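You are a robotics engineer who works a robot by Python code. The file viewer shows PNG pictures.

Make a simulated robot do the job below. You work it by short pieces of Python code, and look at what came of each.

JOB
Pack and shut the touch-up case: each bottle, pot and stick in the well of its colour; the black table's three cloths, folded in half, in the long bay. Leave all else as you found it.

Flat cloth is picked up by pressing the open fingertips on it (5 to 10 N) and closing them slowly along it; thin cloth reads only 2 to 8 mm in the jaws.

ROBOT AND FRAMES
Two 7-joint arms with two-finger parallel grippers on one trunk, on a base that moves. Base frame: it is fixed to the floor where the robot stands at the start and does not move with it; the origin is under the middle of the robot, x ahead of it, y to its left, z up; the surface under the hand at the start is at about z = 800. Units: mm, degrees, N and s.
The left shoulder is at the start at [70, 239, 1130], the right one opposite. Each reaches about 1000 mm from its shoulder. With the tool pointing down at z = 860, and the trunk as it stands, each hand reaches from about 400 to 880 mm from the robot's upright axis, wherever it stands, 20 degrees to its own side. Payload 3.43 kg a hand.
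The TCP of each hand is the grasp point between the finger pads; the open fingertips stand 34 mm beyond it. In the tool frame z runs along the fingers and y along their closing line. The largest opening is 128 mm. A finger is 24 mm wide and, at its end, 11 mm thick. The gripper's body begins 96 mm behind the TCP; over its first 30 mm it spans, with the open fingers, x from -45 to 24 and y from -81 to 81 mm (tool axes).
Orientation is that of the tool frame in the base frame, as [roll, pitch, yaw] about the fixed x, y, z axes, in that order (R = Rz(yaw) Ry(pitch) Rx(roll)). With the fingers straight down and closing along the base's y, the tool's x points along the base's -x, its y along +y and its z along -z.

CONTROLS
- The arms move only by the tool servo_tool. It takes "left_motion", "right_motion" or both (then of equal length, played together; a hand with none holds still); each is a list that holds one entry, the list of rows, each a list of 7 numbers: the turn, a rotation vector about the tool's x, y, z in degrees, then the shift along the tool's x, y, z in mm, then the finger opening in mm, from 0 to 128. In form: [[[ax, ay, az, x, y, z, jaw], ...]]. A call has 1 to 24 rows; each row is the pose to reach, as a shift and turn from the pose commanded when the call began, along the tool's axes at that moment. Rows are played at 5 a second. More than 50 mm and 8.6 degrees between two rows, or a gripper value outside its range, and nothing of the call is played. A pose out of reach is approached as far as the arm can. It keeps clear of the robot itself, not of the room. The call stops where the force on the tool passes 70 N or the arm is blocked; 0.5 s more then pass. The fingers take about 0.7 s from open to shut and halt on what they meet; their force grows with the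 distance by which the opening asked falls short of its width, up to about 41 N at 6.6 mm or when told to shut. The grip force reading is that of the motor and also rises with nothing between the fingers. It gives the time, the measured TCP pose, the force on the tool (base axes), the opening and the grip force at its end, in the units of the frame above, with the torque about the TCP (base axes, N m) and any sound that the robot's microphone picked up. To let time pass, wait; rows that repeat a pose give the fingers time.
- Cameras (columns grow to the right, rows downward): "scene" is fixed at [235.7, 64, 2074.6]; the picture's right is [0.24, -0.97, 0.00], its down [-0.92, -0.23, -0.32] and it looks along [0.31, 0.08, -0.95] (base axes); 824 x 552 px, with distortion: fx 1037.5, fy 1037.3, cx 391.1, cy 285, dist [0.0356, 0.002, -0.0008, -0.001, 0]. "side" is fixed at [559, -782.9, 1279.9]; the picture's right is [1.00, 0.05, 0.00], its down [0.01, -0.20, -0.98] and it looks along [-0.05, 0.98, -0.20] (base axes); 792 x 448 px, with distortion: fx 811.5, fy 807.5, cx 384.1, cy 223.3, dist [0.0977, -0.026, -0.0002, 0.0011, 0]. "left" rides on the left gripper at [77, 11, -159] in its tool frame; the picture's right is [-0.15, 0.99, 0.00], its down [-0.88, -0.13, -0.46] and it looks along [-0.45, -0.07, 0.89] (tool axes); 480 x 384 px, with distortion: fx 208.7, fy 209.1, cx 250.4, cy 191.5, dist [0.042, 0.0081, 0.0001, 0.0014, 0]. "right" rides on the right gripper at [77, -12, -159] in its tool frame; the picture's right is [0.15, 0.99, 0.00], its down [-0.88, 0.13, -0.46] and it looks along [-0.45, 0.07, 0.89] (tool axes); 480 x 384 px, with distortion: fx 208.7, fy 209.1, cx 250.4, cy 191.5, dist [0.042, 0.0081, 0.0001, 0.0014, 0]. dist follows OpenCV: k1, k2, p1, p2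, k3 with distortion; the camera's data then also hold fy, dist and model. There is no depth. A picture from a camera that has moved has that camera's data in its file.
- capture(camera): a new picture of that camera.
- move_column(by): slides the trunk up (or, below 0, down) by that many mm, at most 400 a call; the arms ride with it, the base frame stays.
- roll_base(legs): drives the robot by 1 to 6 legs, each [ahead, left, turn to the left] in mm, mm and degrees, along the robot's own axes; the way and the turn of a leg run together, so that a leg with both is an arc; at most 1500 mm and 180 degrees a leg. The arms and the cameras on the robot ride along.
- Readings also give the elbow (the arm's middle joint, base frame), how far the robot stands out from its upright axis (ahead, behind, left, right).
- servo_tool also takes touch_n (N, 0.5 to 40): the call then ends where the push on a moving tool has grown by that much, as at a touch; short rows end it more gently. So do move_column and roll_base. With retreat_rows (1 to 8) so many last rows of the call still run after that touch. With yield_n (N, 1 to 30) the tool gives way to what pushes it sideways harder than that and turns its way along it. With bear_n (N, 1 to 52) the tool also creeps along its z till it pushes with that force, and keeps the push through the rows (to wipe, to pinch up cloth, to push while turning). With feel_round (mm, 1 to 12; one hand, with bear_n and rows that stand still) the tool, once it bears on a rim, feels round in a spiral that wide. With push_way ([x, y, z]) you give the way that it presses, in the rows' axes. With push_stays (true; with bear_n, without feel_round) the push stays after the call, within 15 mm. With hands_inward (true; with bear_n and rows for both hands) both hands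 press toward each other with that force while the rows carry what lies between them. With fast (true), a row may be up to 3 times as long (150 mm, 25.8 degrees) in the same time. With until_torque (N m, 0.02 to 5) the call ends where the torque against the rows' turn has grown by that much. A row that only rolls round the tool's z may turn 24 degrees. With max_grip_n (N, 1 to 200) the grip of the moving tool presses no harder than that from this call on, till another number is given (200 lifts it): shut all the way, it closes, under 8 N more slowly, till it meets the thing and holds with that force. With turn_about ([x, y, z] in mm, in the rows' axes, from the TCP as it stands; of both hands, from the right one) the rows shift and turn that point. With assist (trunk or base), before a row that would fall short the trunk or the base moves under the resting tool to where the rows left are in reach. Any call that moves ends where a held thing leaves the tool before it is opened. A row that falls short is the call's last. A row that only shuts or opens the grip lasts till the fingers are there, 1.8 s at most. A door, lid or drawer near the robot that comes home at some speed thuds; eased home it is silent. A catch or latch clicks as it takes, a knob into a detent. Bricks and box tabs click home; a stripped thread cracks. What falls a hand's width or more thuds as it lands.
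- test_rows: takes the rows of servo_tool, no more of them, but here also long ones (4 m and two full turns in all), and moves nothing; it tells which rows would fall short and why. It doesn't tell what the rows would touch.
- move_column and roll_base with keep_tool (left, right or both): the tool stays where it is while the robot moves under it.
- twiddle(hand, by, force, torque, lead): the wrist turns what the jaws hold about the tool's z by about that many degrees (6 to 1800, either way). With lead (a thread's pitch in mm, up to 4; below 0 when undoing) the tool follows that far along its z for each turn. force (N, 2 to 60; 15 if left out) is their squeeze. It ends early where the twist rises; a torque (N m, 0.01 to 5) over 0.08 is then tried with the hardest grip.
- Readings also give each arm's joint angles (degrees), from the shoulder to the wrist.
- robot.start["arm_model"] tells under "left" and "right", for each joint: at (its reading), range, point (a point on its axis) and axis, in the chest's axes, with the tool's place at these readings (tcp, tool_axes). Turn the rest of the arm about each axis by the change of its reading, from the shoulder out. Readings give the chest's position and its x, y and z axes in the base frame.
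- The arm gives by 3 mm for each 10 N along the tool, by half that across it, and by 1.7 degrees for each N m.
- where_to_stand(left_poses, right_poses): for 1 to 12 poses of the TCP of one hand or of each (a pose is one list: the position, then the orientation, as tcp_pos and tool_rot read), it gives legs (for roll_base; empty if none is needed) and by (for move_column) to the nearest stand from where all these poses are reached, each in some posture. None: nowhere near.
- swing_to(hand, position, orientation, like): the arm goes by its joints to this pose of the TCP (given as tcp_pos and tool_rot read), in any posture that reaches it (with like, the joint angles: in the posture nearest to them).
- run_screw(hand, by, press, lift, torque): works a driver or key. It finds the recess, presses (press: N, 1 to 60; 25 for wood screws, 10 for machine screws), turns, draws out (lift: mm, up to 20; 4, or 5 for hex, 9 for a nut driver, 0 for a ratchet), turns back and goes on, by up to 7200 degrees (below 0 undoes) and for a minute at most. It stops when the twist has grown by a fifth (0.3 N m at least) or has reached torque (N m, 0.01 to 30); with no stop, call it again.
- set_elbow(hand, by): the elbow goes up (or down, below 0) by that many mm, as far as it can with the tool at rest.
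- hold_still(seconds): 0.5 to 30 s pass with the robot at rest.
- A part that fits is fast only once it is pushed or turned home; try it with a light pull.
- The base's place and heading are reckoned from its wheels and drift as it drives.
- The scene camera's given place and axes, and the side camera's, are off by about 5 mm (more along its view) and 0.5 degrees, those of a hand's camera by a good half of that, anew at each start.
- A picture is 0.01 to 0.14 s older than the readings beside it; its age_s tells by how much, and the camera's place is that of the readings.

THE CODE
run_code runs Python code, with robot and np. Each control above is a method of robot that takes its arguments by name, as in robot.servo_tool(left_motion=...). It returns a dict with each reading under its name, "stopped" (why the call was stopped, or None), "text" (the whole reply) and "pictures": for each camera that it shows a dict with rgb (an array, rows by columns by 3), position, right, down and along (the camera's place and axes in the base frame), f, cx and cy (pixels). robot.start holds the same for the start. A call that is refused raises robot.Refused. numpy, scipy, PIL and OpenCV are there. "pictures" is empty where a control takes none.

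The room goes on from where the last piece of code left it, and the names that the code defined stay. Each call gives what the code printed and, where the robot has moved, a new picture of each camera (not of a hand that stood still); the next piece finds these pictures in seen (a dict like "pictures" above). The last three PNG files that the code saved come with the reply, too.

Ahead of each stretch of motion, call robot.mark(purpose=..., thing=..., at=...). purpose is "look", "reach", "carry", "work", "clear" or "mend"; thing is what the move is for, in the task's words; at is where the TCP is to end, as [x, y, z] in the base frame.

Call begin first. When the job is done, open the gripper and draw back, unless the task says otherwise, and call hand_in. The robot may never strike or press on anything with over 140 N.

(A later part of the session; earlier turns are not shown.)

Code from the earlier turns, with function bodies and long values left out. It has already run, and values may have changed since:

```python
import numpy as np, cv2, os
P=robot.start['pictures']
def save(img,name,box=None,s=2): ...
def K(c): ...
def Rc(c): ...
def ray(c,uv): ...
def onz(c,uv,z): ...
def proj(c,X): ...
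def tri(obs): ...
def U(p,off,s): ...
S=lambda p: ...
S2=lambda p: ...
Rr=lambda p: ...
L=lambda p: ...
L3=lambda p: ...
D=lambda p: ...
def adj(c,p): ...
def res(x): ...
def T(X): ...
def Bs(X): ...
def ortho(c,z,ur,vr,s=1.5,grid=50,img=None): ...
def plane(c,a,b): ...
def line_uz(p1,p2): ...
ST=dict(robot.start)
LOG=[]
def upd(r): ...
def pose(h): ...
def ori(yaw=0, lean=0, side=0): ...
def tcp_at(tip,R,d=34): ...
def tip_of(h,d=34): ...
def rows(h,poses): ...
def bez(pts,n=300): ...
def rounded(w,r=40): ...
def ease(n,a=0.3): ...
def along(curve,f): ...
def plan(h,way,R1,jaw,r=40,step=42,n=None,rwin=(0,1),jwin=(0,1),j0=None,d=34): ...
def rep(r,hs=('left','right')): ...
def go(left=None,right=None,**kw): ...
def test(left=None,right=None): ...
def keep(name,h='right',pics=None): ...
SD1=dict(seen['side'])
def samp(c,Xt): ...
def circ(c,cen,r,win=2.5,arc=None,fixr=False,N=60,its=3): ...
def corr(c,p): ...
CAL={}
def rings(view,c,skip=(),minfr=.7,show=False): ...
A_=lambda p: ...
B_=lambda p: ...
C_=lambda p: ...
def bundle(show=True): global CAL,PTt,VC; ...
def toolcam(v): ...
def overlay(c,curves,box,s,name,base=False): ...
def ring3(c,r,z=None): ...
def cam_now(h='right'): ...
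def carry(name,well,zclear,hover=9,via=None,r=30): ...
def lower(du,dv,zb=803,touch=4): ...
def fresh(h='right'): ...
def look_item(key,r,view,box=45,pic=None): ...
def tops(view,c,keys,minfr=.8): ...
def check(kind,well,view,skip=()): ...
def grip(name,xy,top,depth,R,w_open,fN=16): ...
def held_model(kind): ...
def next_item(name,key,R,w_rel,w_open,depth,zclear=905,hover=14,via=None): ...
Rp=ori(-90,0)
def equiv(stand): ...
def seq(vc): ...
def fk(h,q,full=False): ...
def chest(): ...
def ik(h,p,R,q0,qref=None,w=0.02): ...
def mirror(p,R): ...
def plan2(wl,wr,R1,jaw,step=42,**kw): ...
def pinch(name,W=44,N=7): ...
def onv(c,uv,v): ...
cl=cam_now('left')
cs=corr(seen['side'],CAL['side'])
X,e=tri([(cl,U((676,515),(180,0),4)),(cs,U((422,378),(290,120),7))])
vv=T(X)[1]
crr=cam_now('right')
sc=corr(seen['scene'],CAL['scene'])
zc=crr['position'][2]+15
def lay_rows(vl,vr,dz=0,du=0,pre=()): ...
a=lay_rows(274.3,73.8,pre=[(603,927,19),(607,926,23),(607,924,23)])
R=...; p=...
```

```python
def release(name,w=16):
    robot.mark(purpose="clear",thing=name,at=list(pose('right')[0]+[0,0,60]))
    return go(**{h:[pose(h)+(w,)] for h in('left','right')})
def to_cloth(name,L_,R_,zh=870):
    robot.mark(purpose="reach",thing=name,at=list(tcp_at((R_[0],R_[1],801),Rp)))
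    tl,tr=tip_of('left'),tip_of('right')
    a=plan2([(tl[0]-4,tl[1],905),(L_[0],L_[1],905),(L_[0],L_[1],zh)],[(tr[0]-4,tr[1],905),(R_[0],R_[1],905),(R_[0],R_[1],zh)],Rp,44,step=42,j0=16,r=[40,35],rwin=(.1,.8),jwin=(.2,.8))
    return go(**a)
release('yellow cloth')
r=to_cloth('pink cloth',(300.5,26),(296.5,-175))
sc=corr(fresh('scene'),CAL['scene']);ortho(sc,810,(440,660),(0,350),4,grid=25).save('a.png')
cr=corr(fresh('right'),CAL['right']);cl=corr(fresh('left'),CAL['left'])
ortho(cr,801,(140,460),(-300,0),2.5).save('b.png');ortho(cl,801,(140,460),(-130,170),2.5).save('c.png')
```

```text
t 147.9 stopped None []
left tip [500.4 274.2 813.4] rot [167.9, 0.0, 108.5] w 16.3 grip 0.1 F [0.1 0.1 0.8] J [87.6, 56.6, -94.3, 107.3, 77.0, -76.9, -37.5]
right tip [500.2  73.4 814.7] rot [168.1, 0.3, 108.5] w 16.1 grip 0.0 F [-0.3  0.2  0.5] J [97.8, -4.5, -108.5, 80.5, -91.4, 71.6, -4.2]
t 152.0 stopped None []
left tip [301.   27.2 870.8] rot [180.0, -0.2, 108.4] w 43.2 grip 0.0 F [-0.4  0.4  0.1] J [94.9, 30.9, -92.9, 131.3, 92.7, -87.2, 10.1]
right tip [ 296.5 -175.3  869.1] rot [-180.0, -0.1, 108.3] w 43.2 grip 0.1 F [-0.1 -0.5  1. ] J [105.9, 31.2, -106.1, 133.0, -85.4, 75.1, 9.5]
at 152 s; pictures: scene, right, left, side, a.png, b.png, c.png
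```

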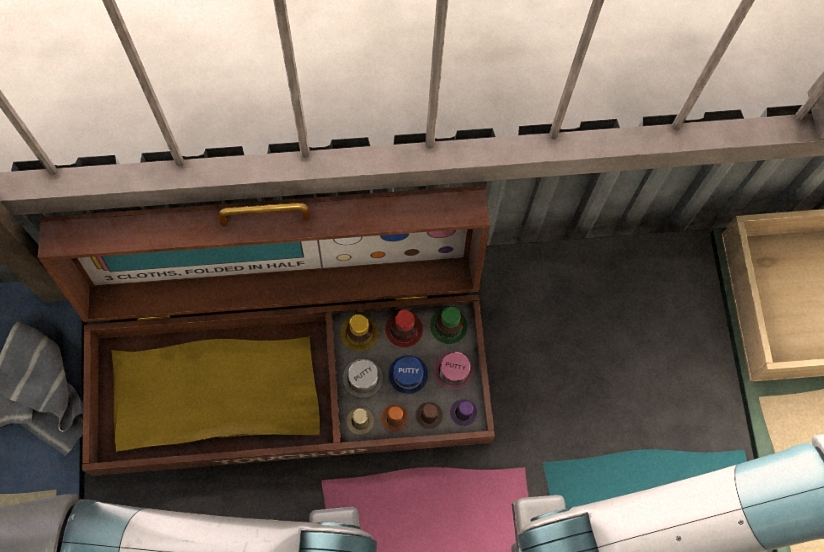

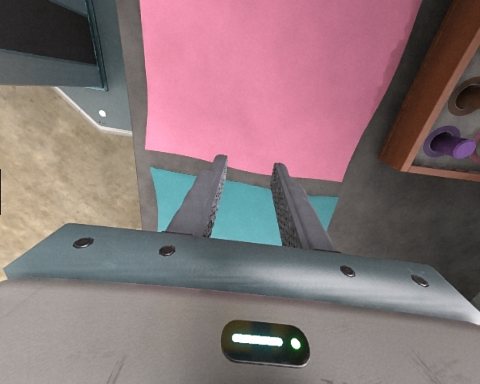

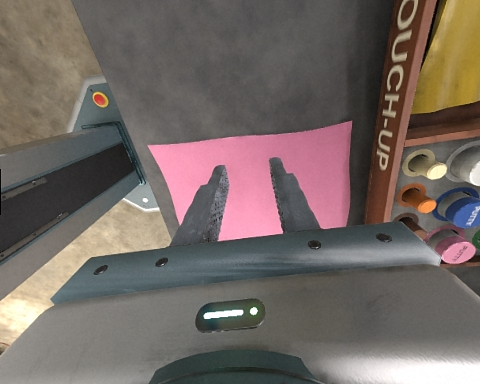

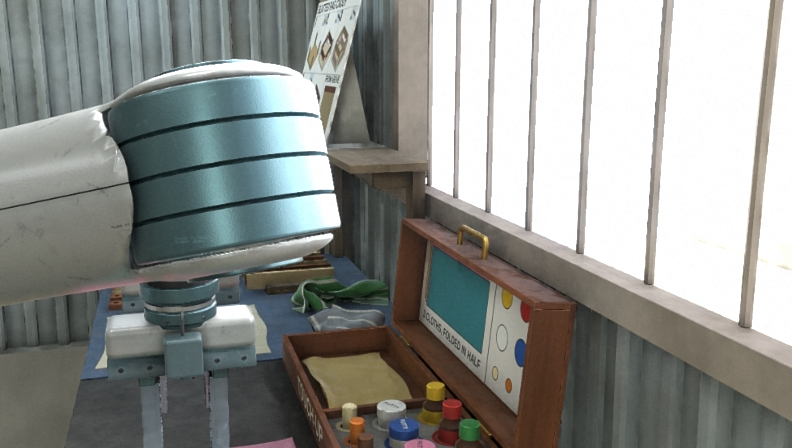

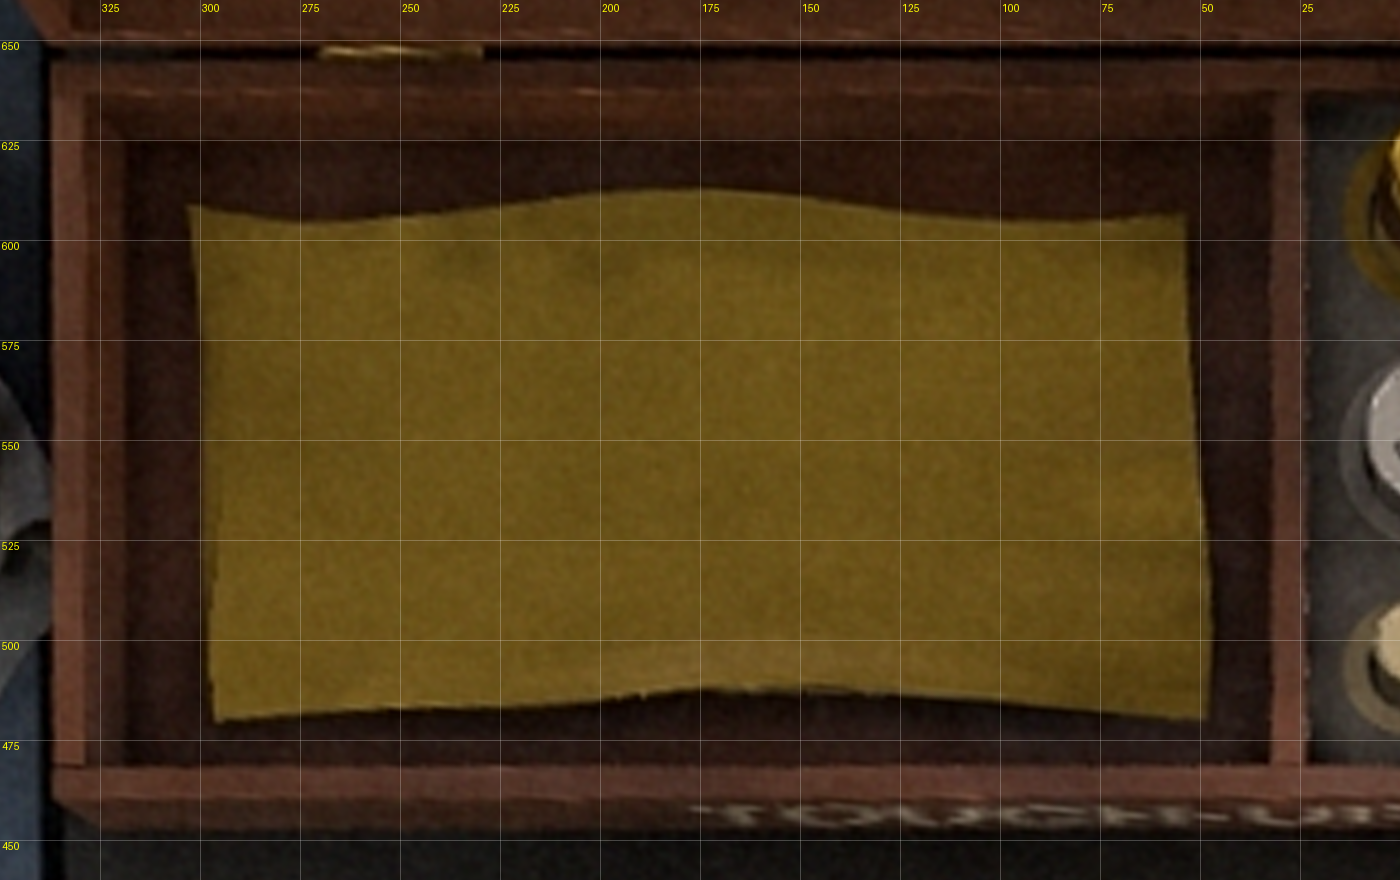

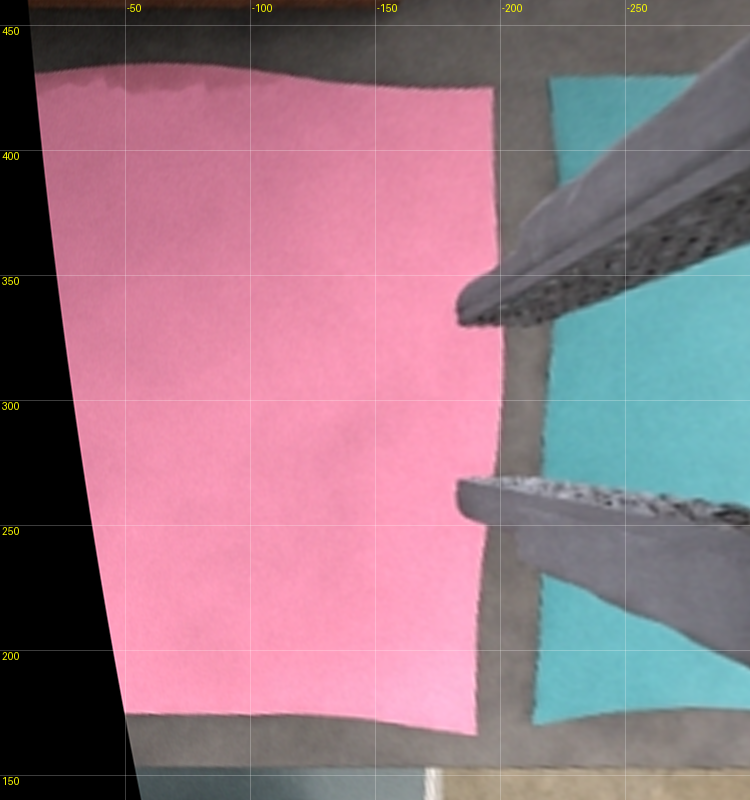

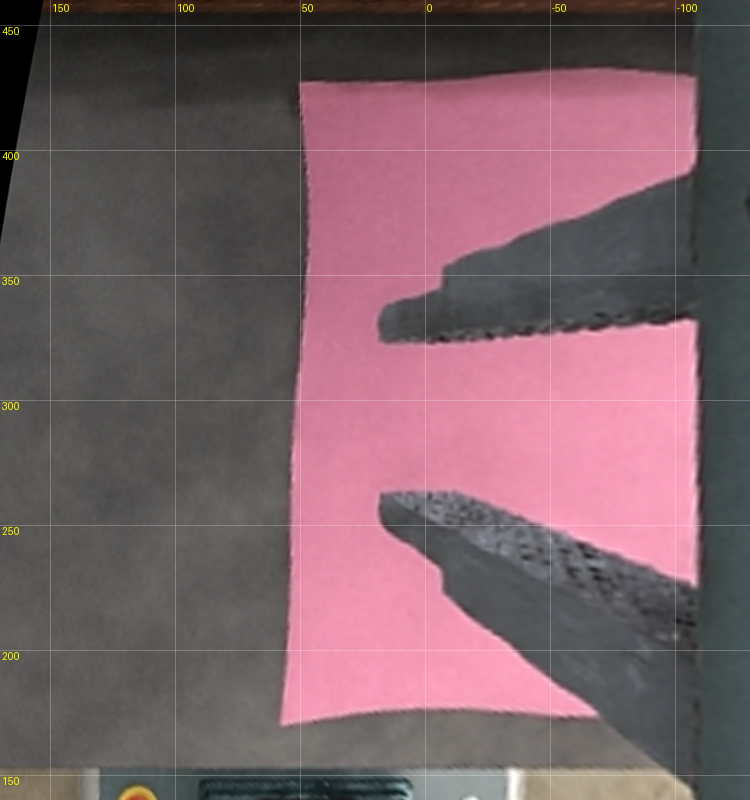

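```python
def pinch(name,W=44,N=7):
    robot.mark(purpose="work",thing=name,at=list(pose('right')[0]))
    js=[W]*4+[39.5,35,30.5,26,21.5,17,12.5,8,0,0]
    r=go(**{h:[pose(h)+(j,) for j in js] for h in('left','right')},bear_n=N,max_grip_n=200)
    if min(ST['left_finger_force'],ST['right_finger_force'])<20: r=go(**{h:[pose(h)+(0,)] for h in('left','right')})
    return r
sc=corr(seen['scene'],CAL['scene']);cs=corr(seen['side'],CAL['side'])
save(seen['side']['rgb'],'c.png',(280,320,440,430),8)
print('yellow fold corner',T(tri([(sc,(116.3,451)),(cs,(303.5,358))])[0]),'free corner',T(tri([(sc,(111.5,350.5)),(cs,(378.5,352))])[0]))
go(**plan2([(299.5,26,804)],[(296.3,-175.5,803)],Rp,44,step=26))
r=pinch('pink cloth')
```

```text
yellow fold corner [481.1 294.7 813.4] free corner [608.1 302.8 808. ]
t 153.4 stopped None []
left tip [299.7  25.3 803.3] rot [-179.9, 0.2, 108.3] w 43.2 grip 0.0 F [-0.3  0.3  0.3] J [88.1, 30.7, -97.4, 130.8, 83.1, -84.5, 10.5]
right tip [ 296.  -174.7  803. ] rot [179.9, -0.1, 108.3] w 43.2 grip 0.1 F [-0.  -0.1  1. ] J [99.6, 29.9, -111.2, 132.4, -95.3, 72.3, 12.1]
t 157.0 stopped stopped in row 10 (right hand): the held thing left the tool; the commanded pose is now the measured one []
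left tip [299.5  25.5 802.6] rot [179.9, 0.0, 108.4] w 15.2 grip 0.2 F [-0.1  0.6  0.8] J [88.1, 30.5, -97.5, 131.0, 82.9, -84.8, 10.8]
right tip [ 296.2 -174.3  801.4] rot [-179.9, -0.2, 108.2] w 15.9 grip 0.2 F [ 0.4 -0.3  1.1] J [99.3, 29.9, -111.0, 132.2, -95.2, 72.3, 11.9]
t 157.9 stopped None []
left tip [299.6  25.4 802.4] rot [-179.9, 0.0, 108.4] w 2.3 grip 40.7 F [-2.1 -0.   2.4] J [88.0, 30.5, -97.5, 130.7, 83.0, -84.7, 10.5]
right tip [ 296.1 -173.8  801.6] rot [180.0, -0.4, 108.2] w 2.3 grip 40.4 F [0.2 0.  2.4] J [99.2, 30.0, -111.0, 132.2, -95.4, 72.2, 11.9]
at 158 s; pictures: scene, right, left, side, c.png
```

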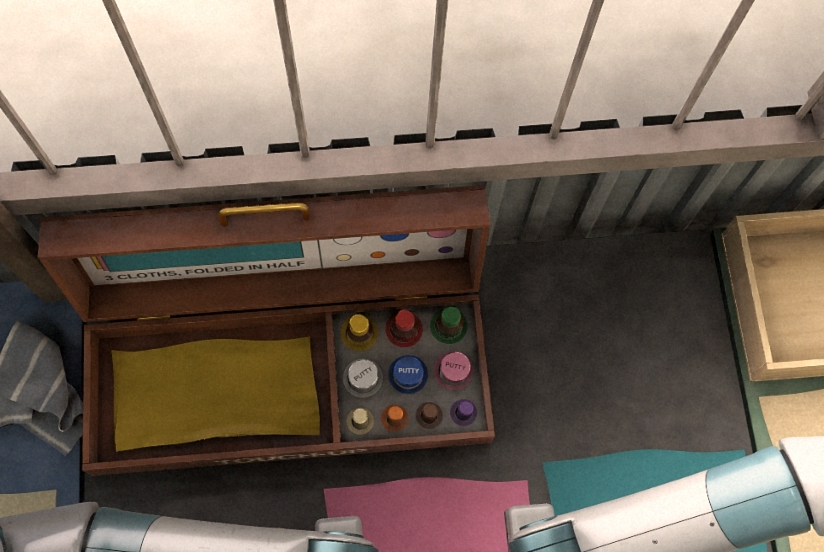

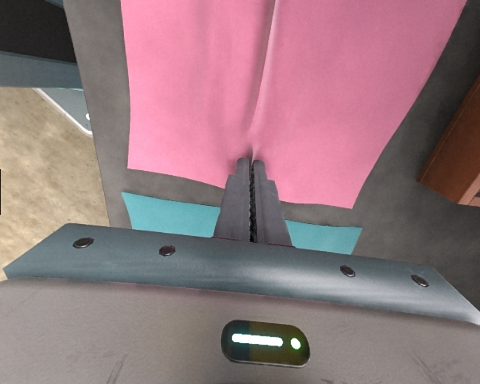

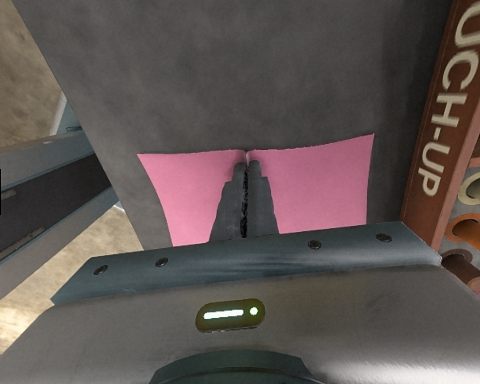

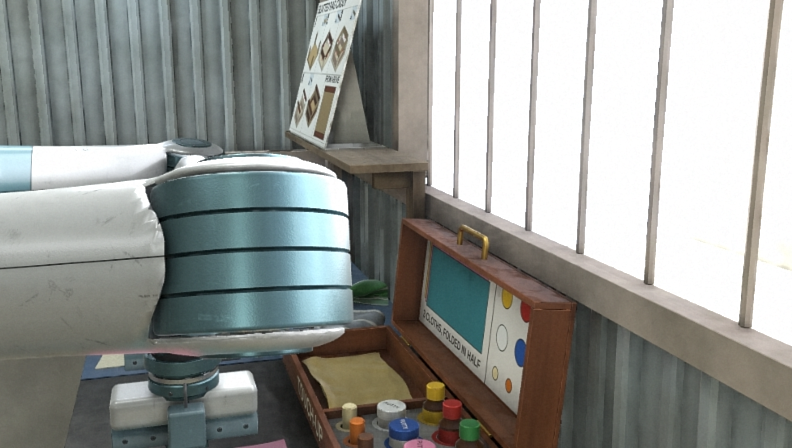

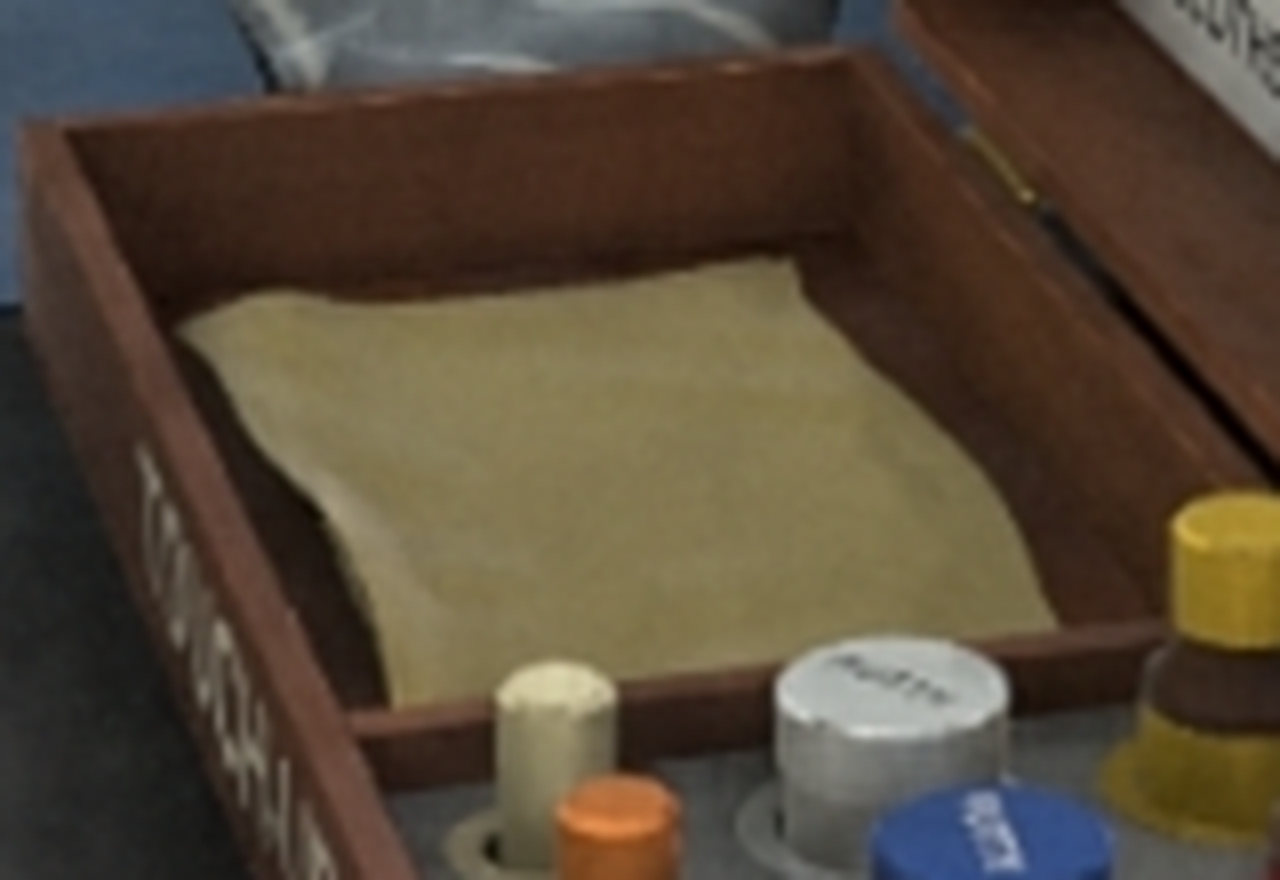

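```python
cr=cam_now('right');cl=cam_now('left')
cs_=[T(onz(cr,(128,168),801)),T(onz(cr,(353.5,208),801)),T(onz(cl,(137,154),801)),T(onz(cl,(374,133),801))]
print(cs_,'halves R',tip_of('right')[0]-cs_[0][0],cs_[1][0]-tip_of('right')[0],'L',tip_of('left')[0]-cs_[2][0],cs_[3][0]-tip_of('left')[0])
def carry_cloth(name,zend,vc=174.5,mid=(430,90)):
    robot.mark(purpose="carry",thing=name,at=list(tcp_at((501,vc-100,820),ori(-90,12))))
    tl,tr=tip_of('left'),tip_of('right');hs=(tl[1]-tr[1])/2;v0=(tl[1]+tr[1])/2
    W=lambda t,s:[(t[0],t[1],985),(500,vc+s*hs,990),(607,vc+s*hs,990),(607,vc+s*hs,zend)]
    return W(tl,1),W(tr,-1),hs
wl,wr,hs=carry_cloth('pink cloth, folded in half',931)
a=plan2(wl,wr,ori(-90,23),0,step=36,j0=0,rwin=(.25,.8),r=[70,60,45]);print(len(a['left']))
for p,R,j in a['left'][-7:]: print('cam',T(p+R.apply([81,11,-159])),'tip',T(p+R.apply([0,0,34])))
t_=test(**a)
if 'every row' in t_['text']:
    r=go(**a);save(fresh('side')['rgb'],'c.png',(280,230,520,448),5)
```

```text
[array([ 179.5, -186.4,  801. ]), array([ 411.1, -197.7,  801. ]), array([192.1,  61.2, 801. ]), array([417.3,  48.4, 801. ])] halves R 116.58625497459994 114.95452319712405 L 107.43525007644558 117.7225853294376
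23
cam [ 471.4  353.9 1171.9] tip [536.7 272.9 990. ]
cam [ 501.2  355.1 1171.8] tip [566.5 274.1 989.9]
cam [ 525.3  355.1 1164.9] tip [590.6 274.1 982.9]
cam [ 538.1  355.1 1148.8] tip [603.4 274.1 966.8]
cam [ 541.5  355.1 1132.7] tip [606.8 274.1 950.7]
cam [ 541.7  355.1 1120.6] tip [607.  274.1 938.6]
cam [ 541.7  355.1 1113. ] tip [607.  274.1 931. ]
every row is in reach
t 163.9 stopped None []
left tip [606.4 273.8 932.2] rot [157.0, 0.1, 108.2] w 2.3 grip 41.0 F [-0.1  0.   1.5] J [94.7, 51.0, -87.9, 95.4, 77.1, -78.7, -44.9]
right tip [607.   74.4 929.5] rot [156.9, 0.0, 108.3] w 2.1 grip 40.7 F [-0.9  1.1  1.2] J [104.9, -6.2, -105.6, 67.3, -92.3, 73.3, -14.8]
at 164 s; pictures: scene, right, left, side, c.png
```

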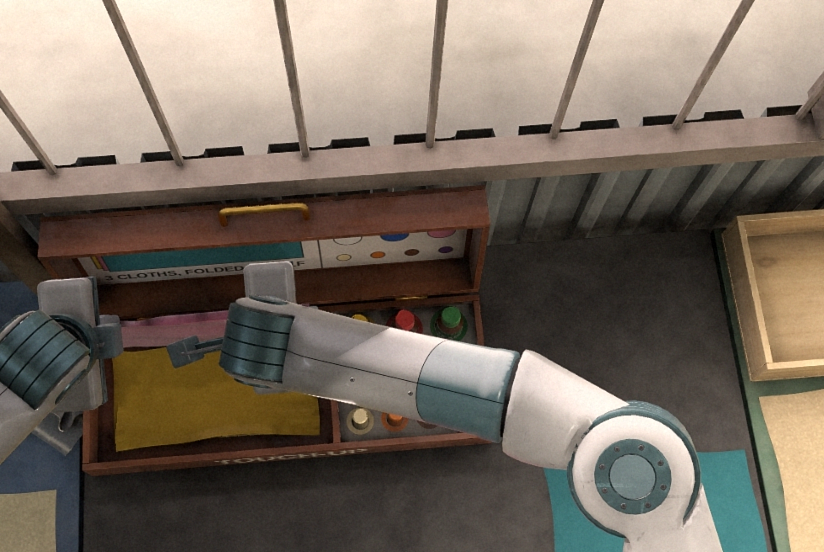

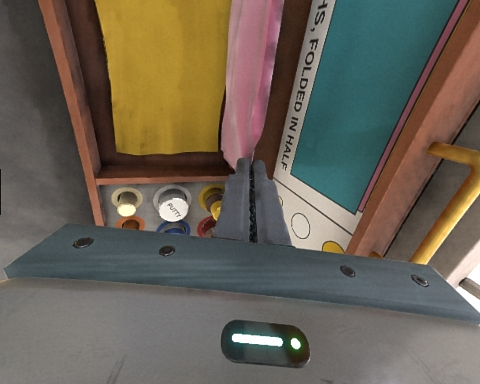

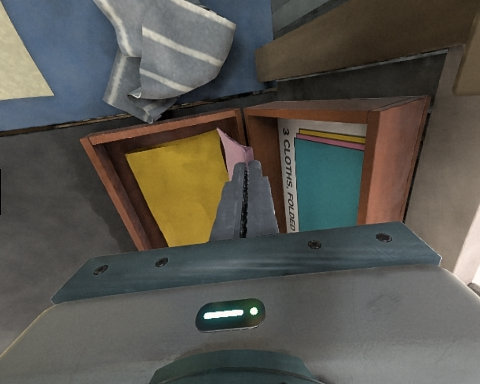

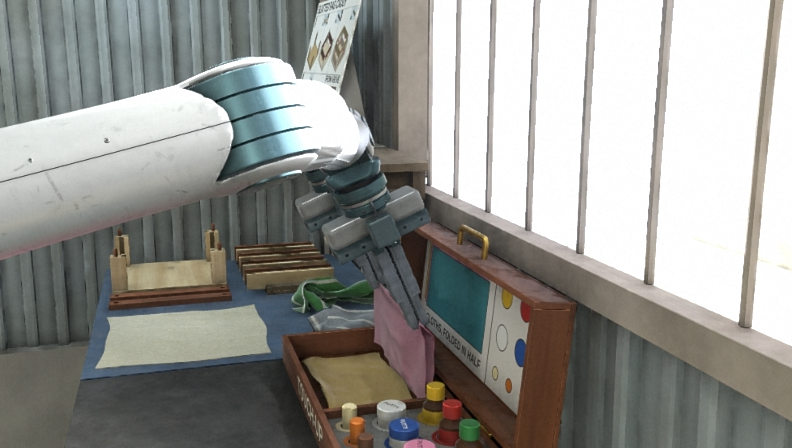

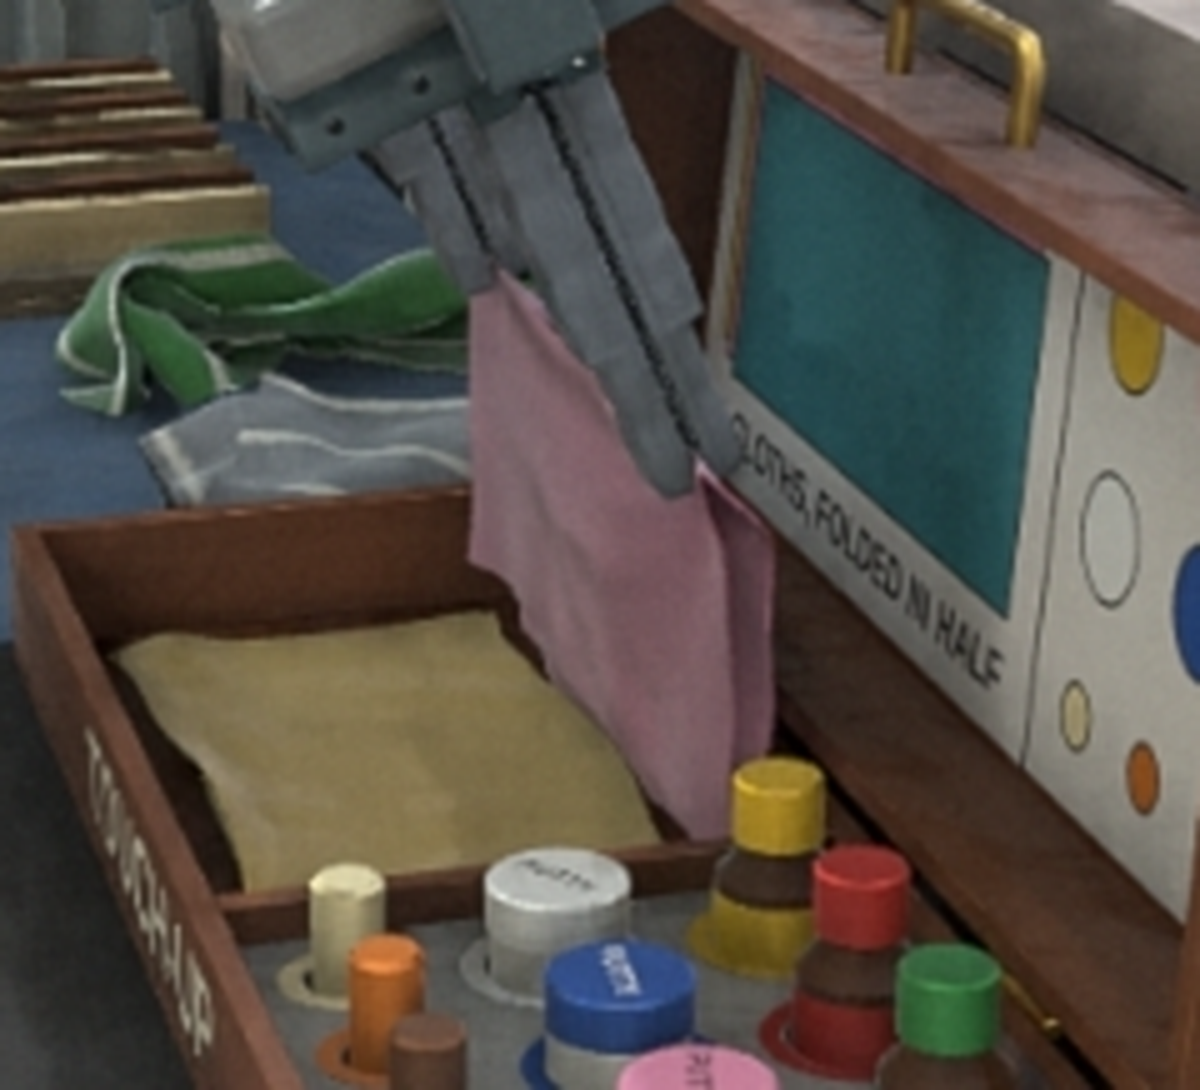

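```python
def lay2(vl,vr,dz0,dz1,du1):
    path=[(599,918,23),(588,909,23),(576,898,23),(562,885,22),(548,871,20),(534,856,18),(521,841,16),(511,828,15),(504,819,14),(501,814,13)]
    f=np.linspace(0,1,len(path))**2
    return {h:[(tcp_at((u+du1*k,v,z+dz0+(dz1-dz0)*k),ori(-90,l)),ori(-90,l),0) for (u,z,l),k in zip(path,f)] for h,v in(('left',vl),('right',vr))}
r=go(**lay2(274.1,74.6,3,8,1))
save(fresh('side')['rgb'],'c.png',(260,250,480,448),5)
save(fresh('left')['rgb'],'a.png',(190,90,400,250),6)
```

```text
t 166.9 stopped None []
left tip [502.2 273.5 821.7] rot [166.7, 0.0, 108.2] w 2.3 grip 40.7 F [-0.1  0.6  1.2] J [87.5, 57.0, -92.6, 108.2, 76.4, -77.7, -37.5]
right tip [501.5  74.6 822.7] rot [167.1, 0.1, 108.3] w 2.1 grip 40.8 F [0.5 0.6 0.9] J [99.0, -4.4, -108.4, 81.3, -91.5, 71.5, -3.2]
at 167 s; pictures: scene, right, left, side, c.png, a.png
```

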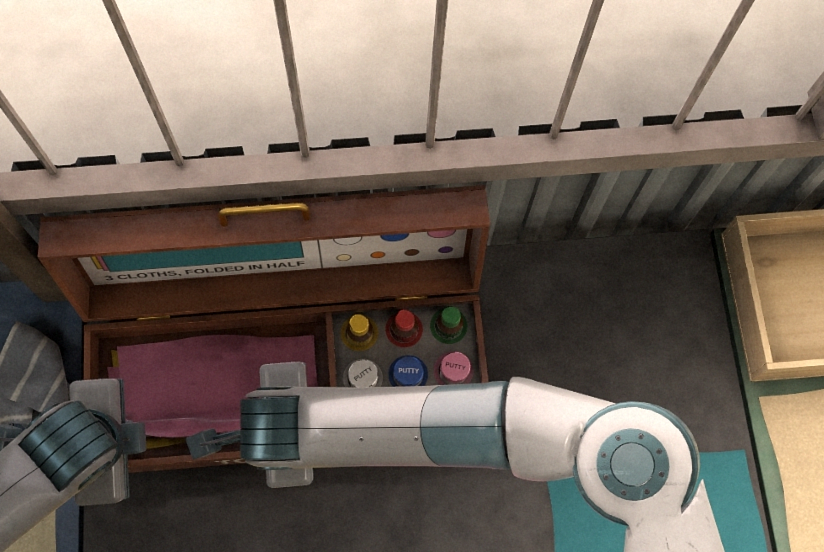

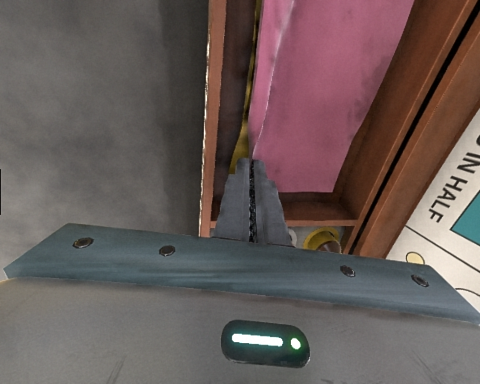

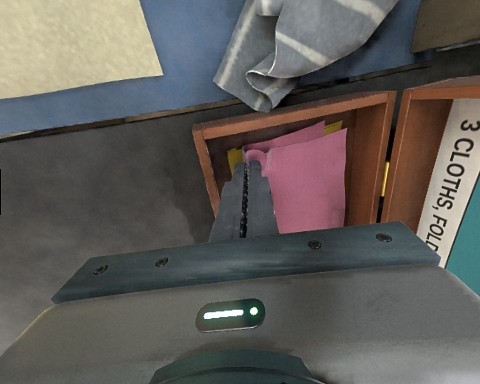

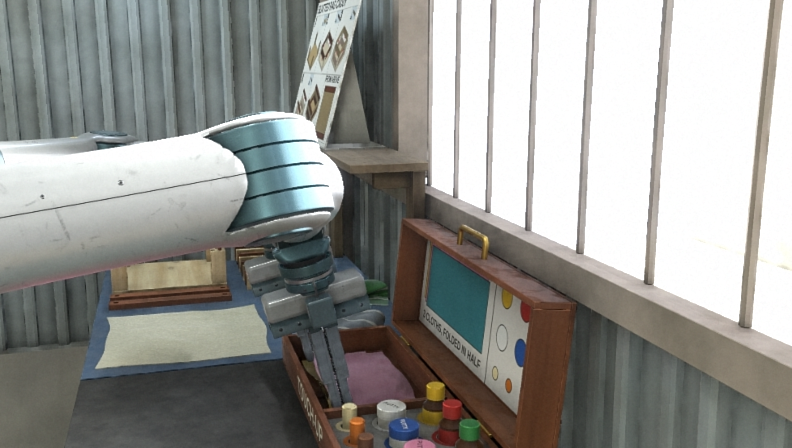

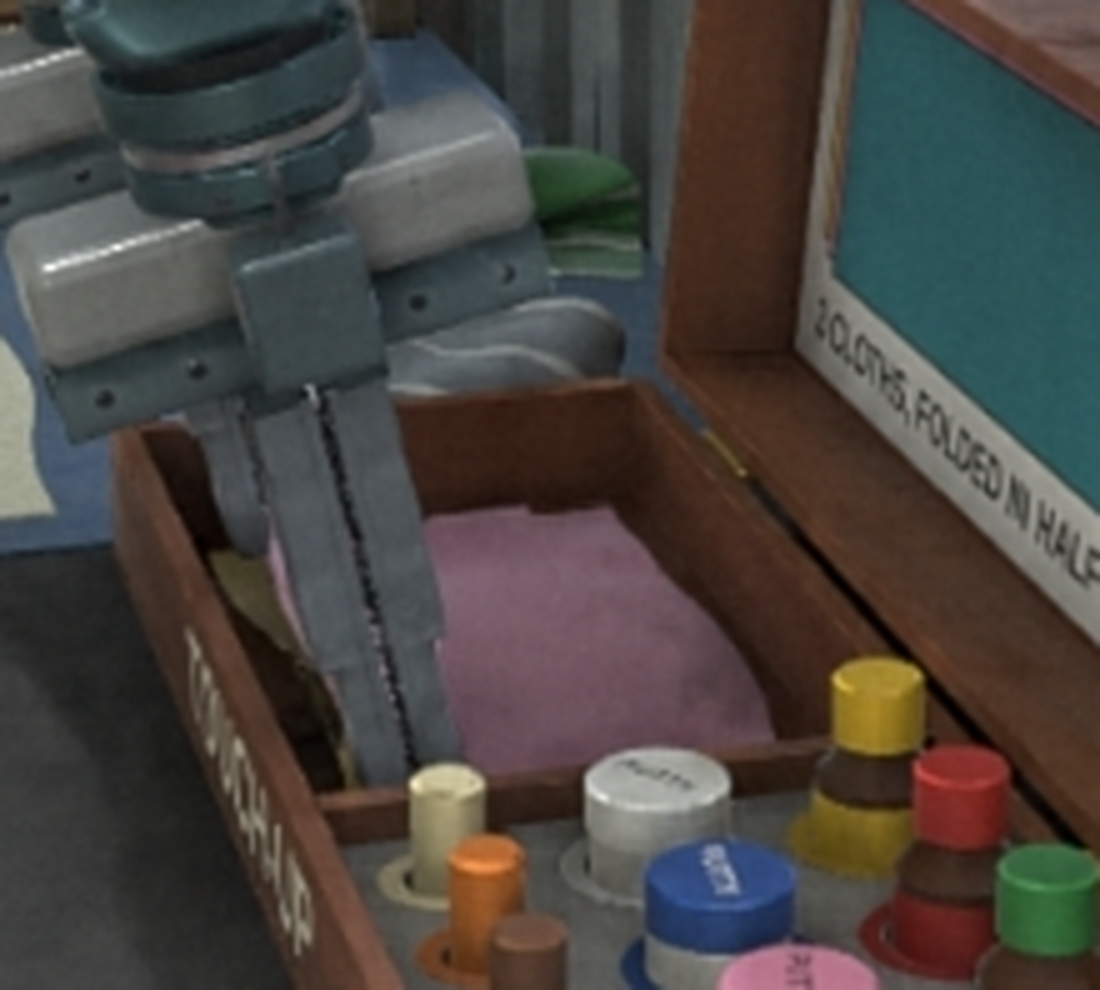

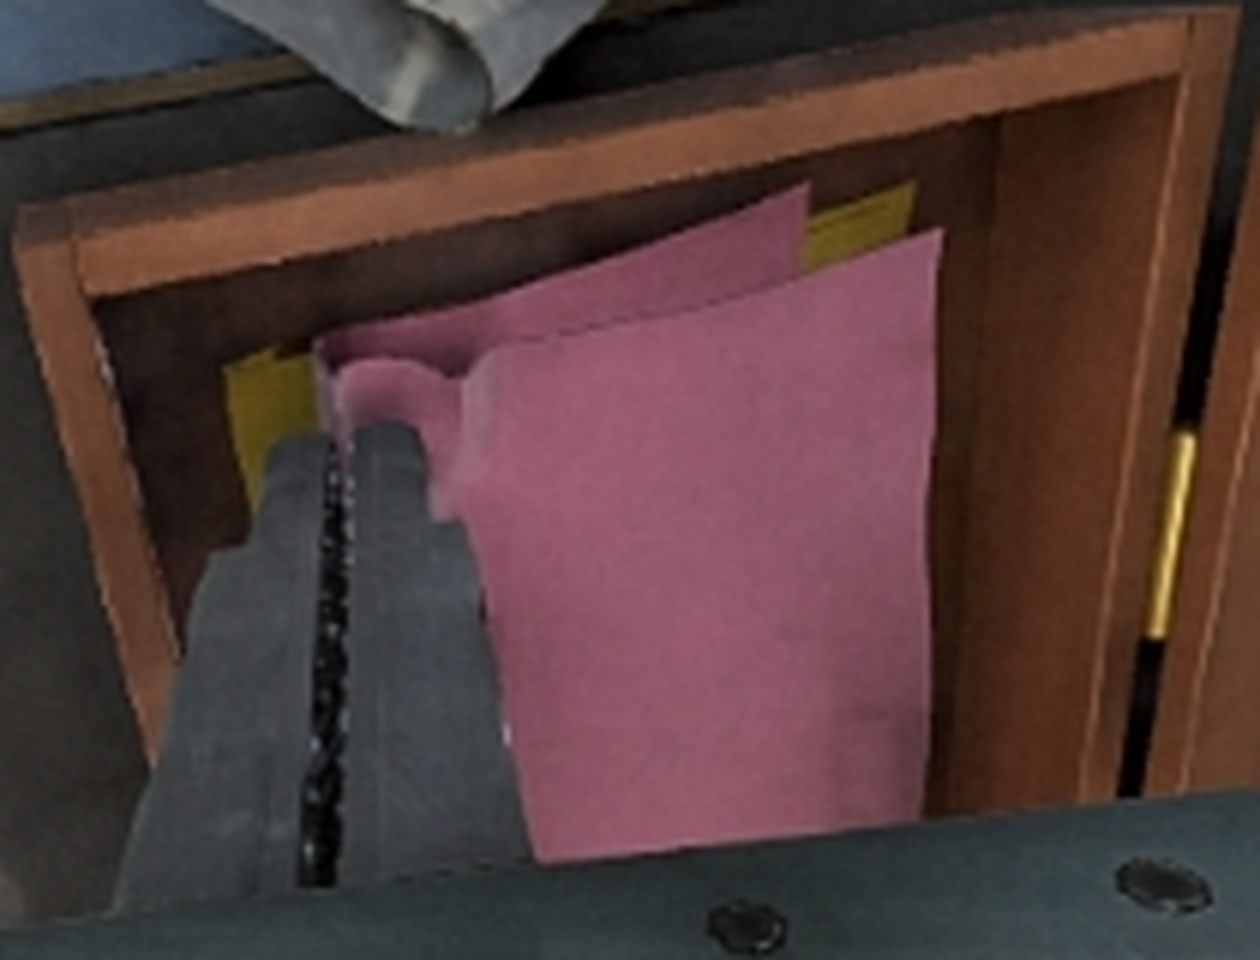

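```python
cl=cam_now('left');cr=cam_now('right');sc=corr(seen['scene'],CAL['scene'])
Q=lambda p:U(p,(190,90),6)
for n,p,z in(('lower',(808,181),811),('upper',(943,228),812),('yellow',(916,181),808),('fold low',(315,338),820)): print(n,T(onz(cl,Q(p),z)))
ortho(cl,812,(460,640),(150,340),6,grid=25).save('a.png')
ortho(cr,812,(460,640),(20,220),6,grid=25).save('b.png')
ortho(sc,812,(440,660),(0,350),4,grid=25).save('c.png')
```

```text
lower [589.2 309.4 811. ]
upper [614.9 296.6 812. ]
yellow [611.8 304.8 808. ]
fold low [498.1 302.9 820. ]
at 167 s; pictures: a.png, b.png, c.png
```

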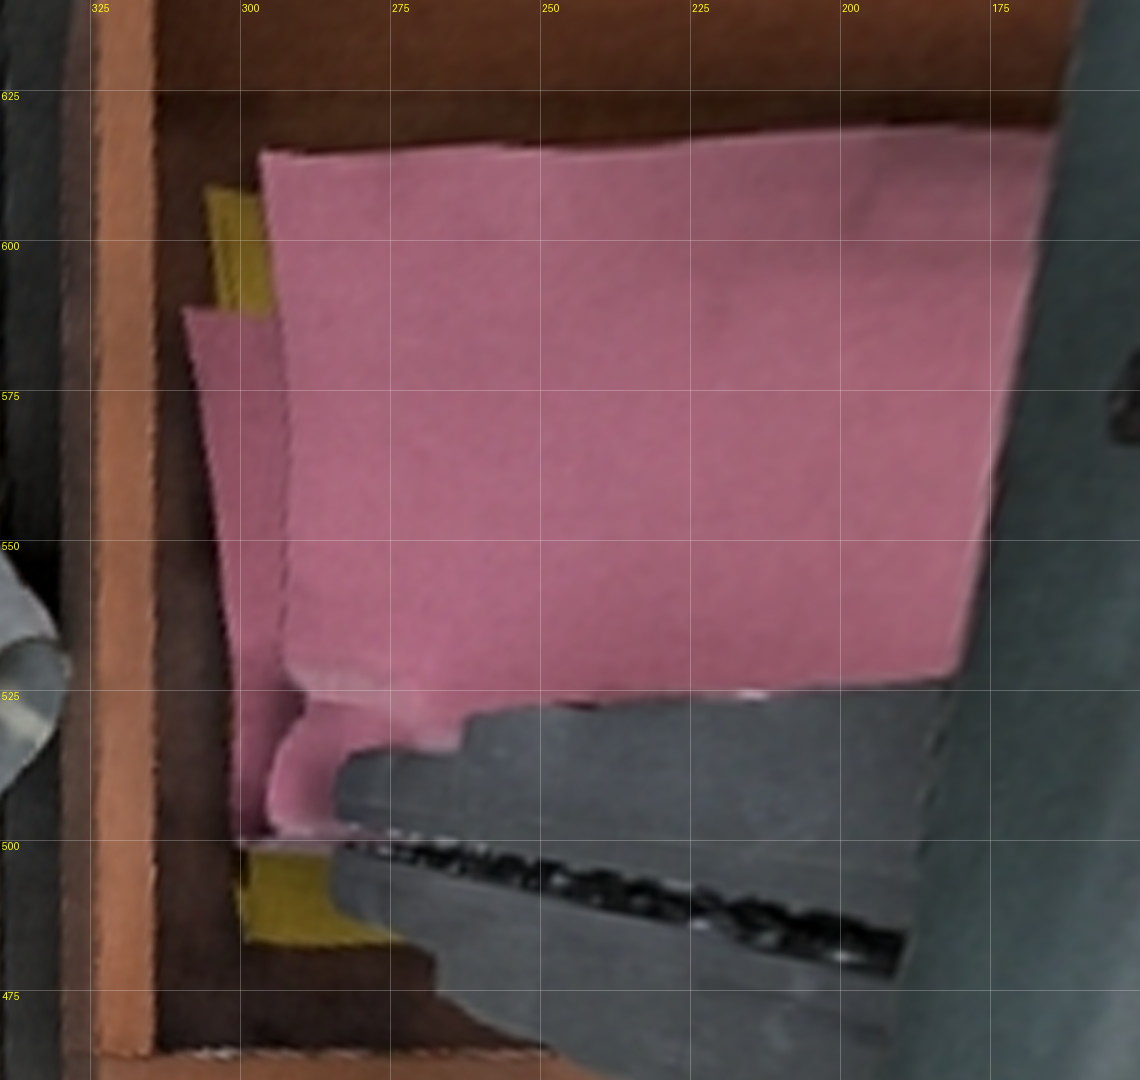

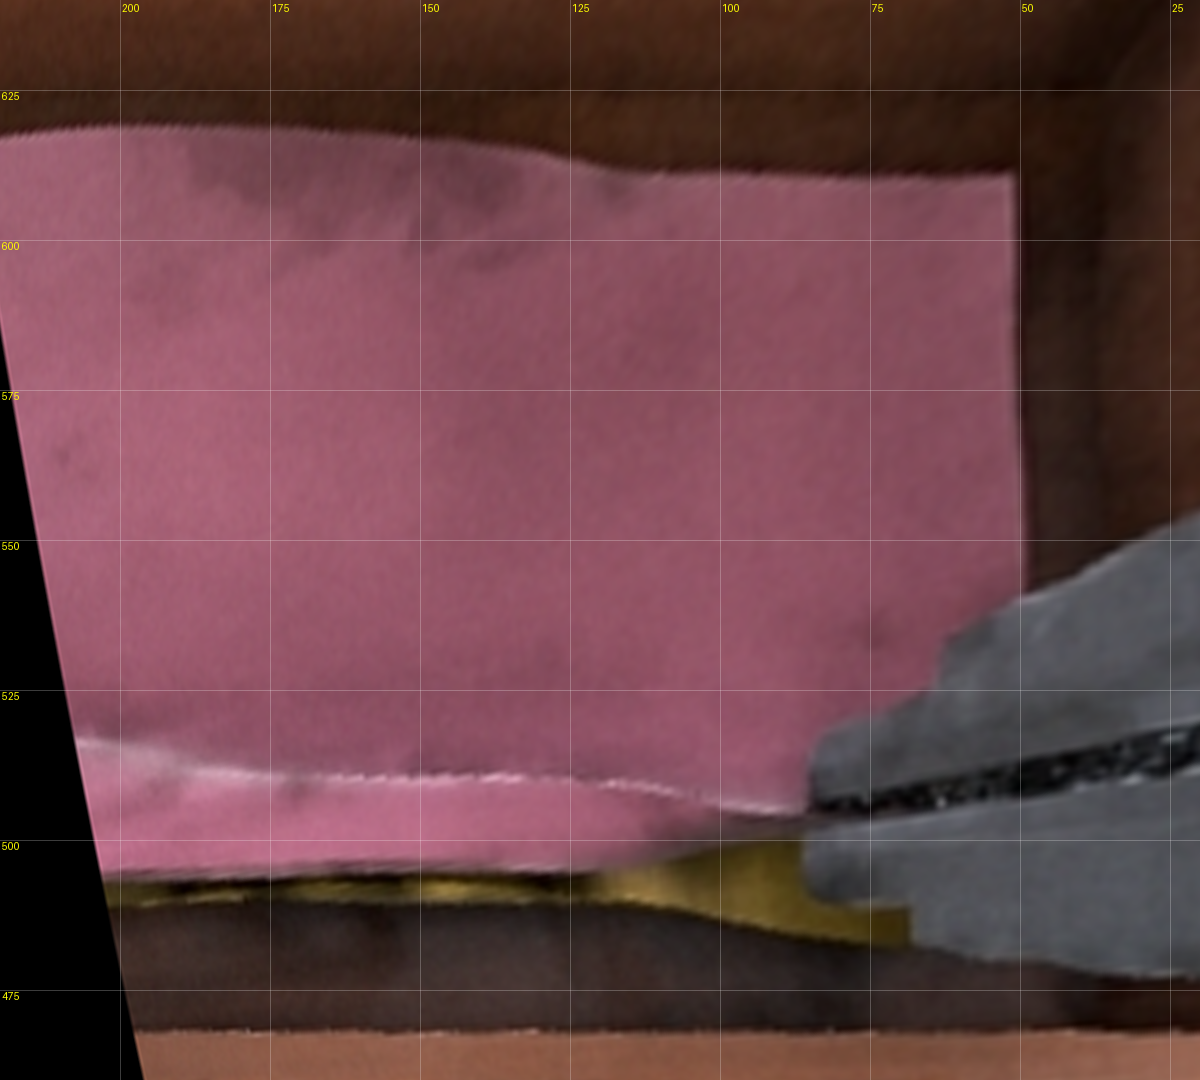

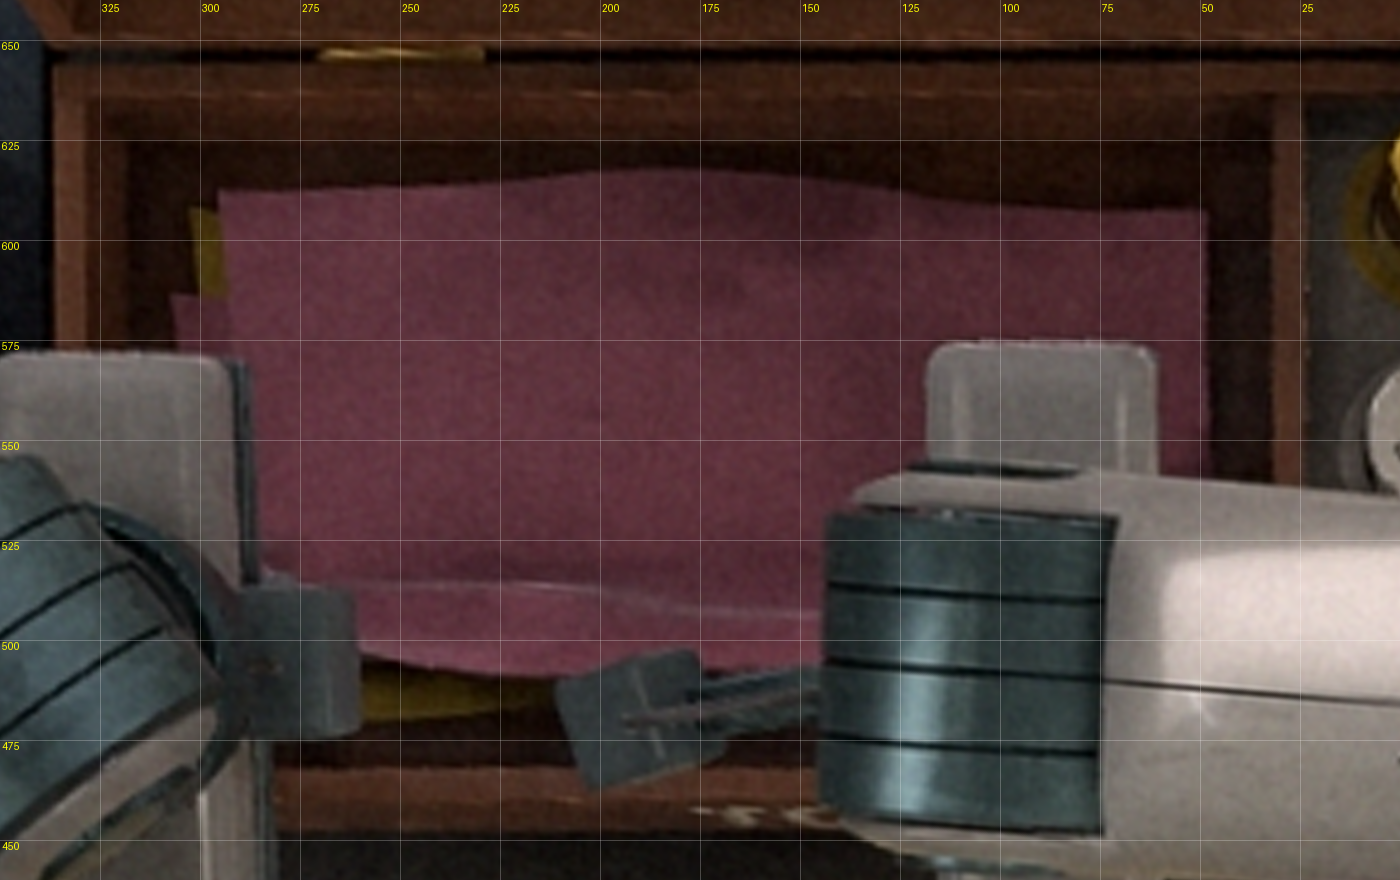

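```python
robot.mark(purpose="work",thing="pink cloth, even the halves",at=list(tcp_at((494,74.6,824),ori(-90,4))))
a=dict(left=plan('left',[(488.5,274.5,824)],ori(-90,4),0,n=5,j0=0),right=plan('right',[(494,75,824)],ori(-90,4),0,n=5,j0=0))
r=go(**a,touch_n=5)
cl=corr(fresh('left'),CAL['left']);cr=corr(fresh('right'),CAL['right'])
ortho(cl,812,(460,640),(150,340),6,grid=25).save('a.png')
ortho(cr,812,(460,640),(20,220),6,grid=25).save('b.png')
```

```text
t 168.4 stopped None []
left tip [489.2 275.  823.7] rot [176.0, 0.1, 108.4] w 2.3 grip 41.1 F [0.3 0.2 0.2] J [88.4, 54.4, -92.3, 102.3, 85.2, -83.9, -41.9]
right tip [493.9  75.2 823.4] rot [176.1, 0.1, 108.4] w 2.1 grip 40.5 F [0.2 0.  0.5] J [96.7, -5.0, -105.3, 73.8, -83.0, 75.9, -12.4]
at 168 s; pictures: scene, right, left, side, a.png, b.png
```

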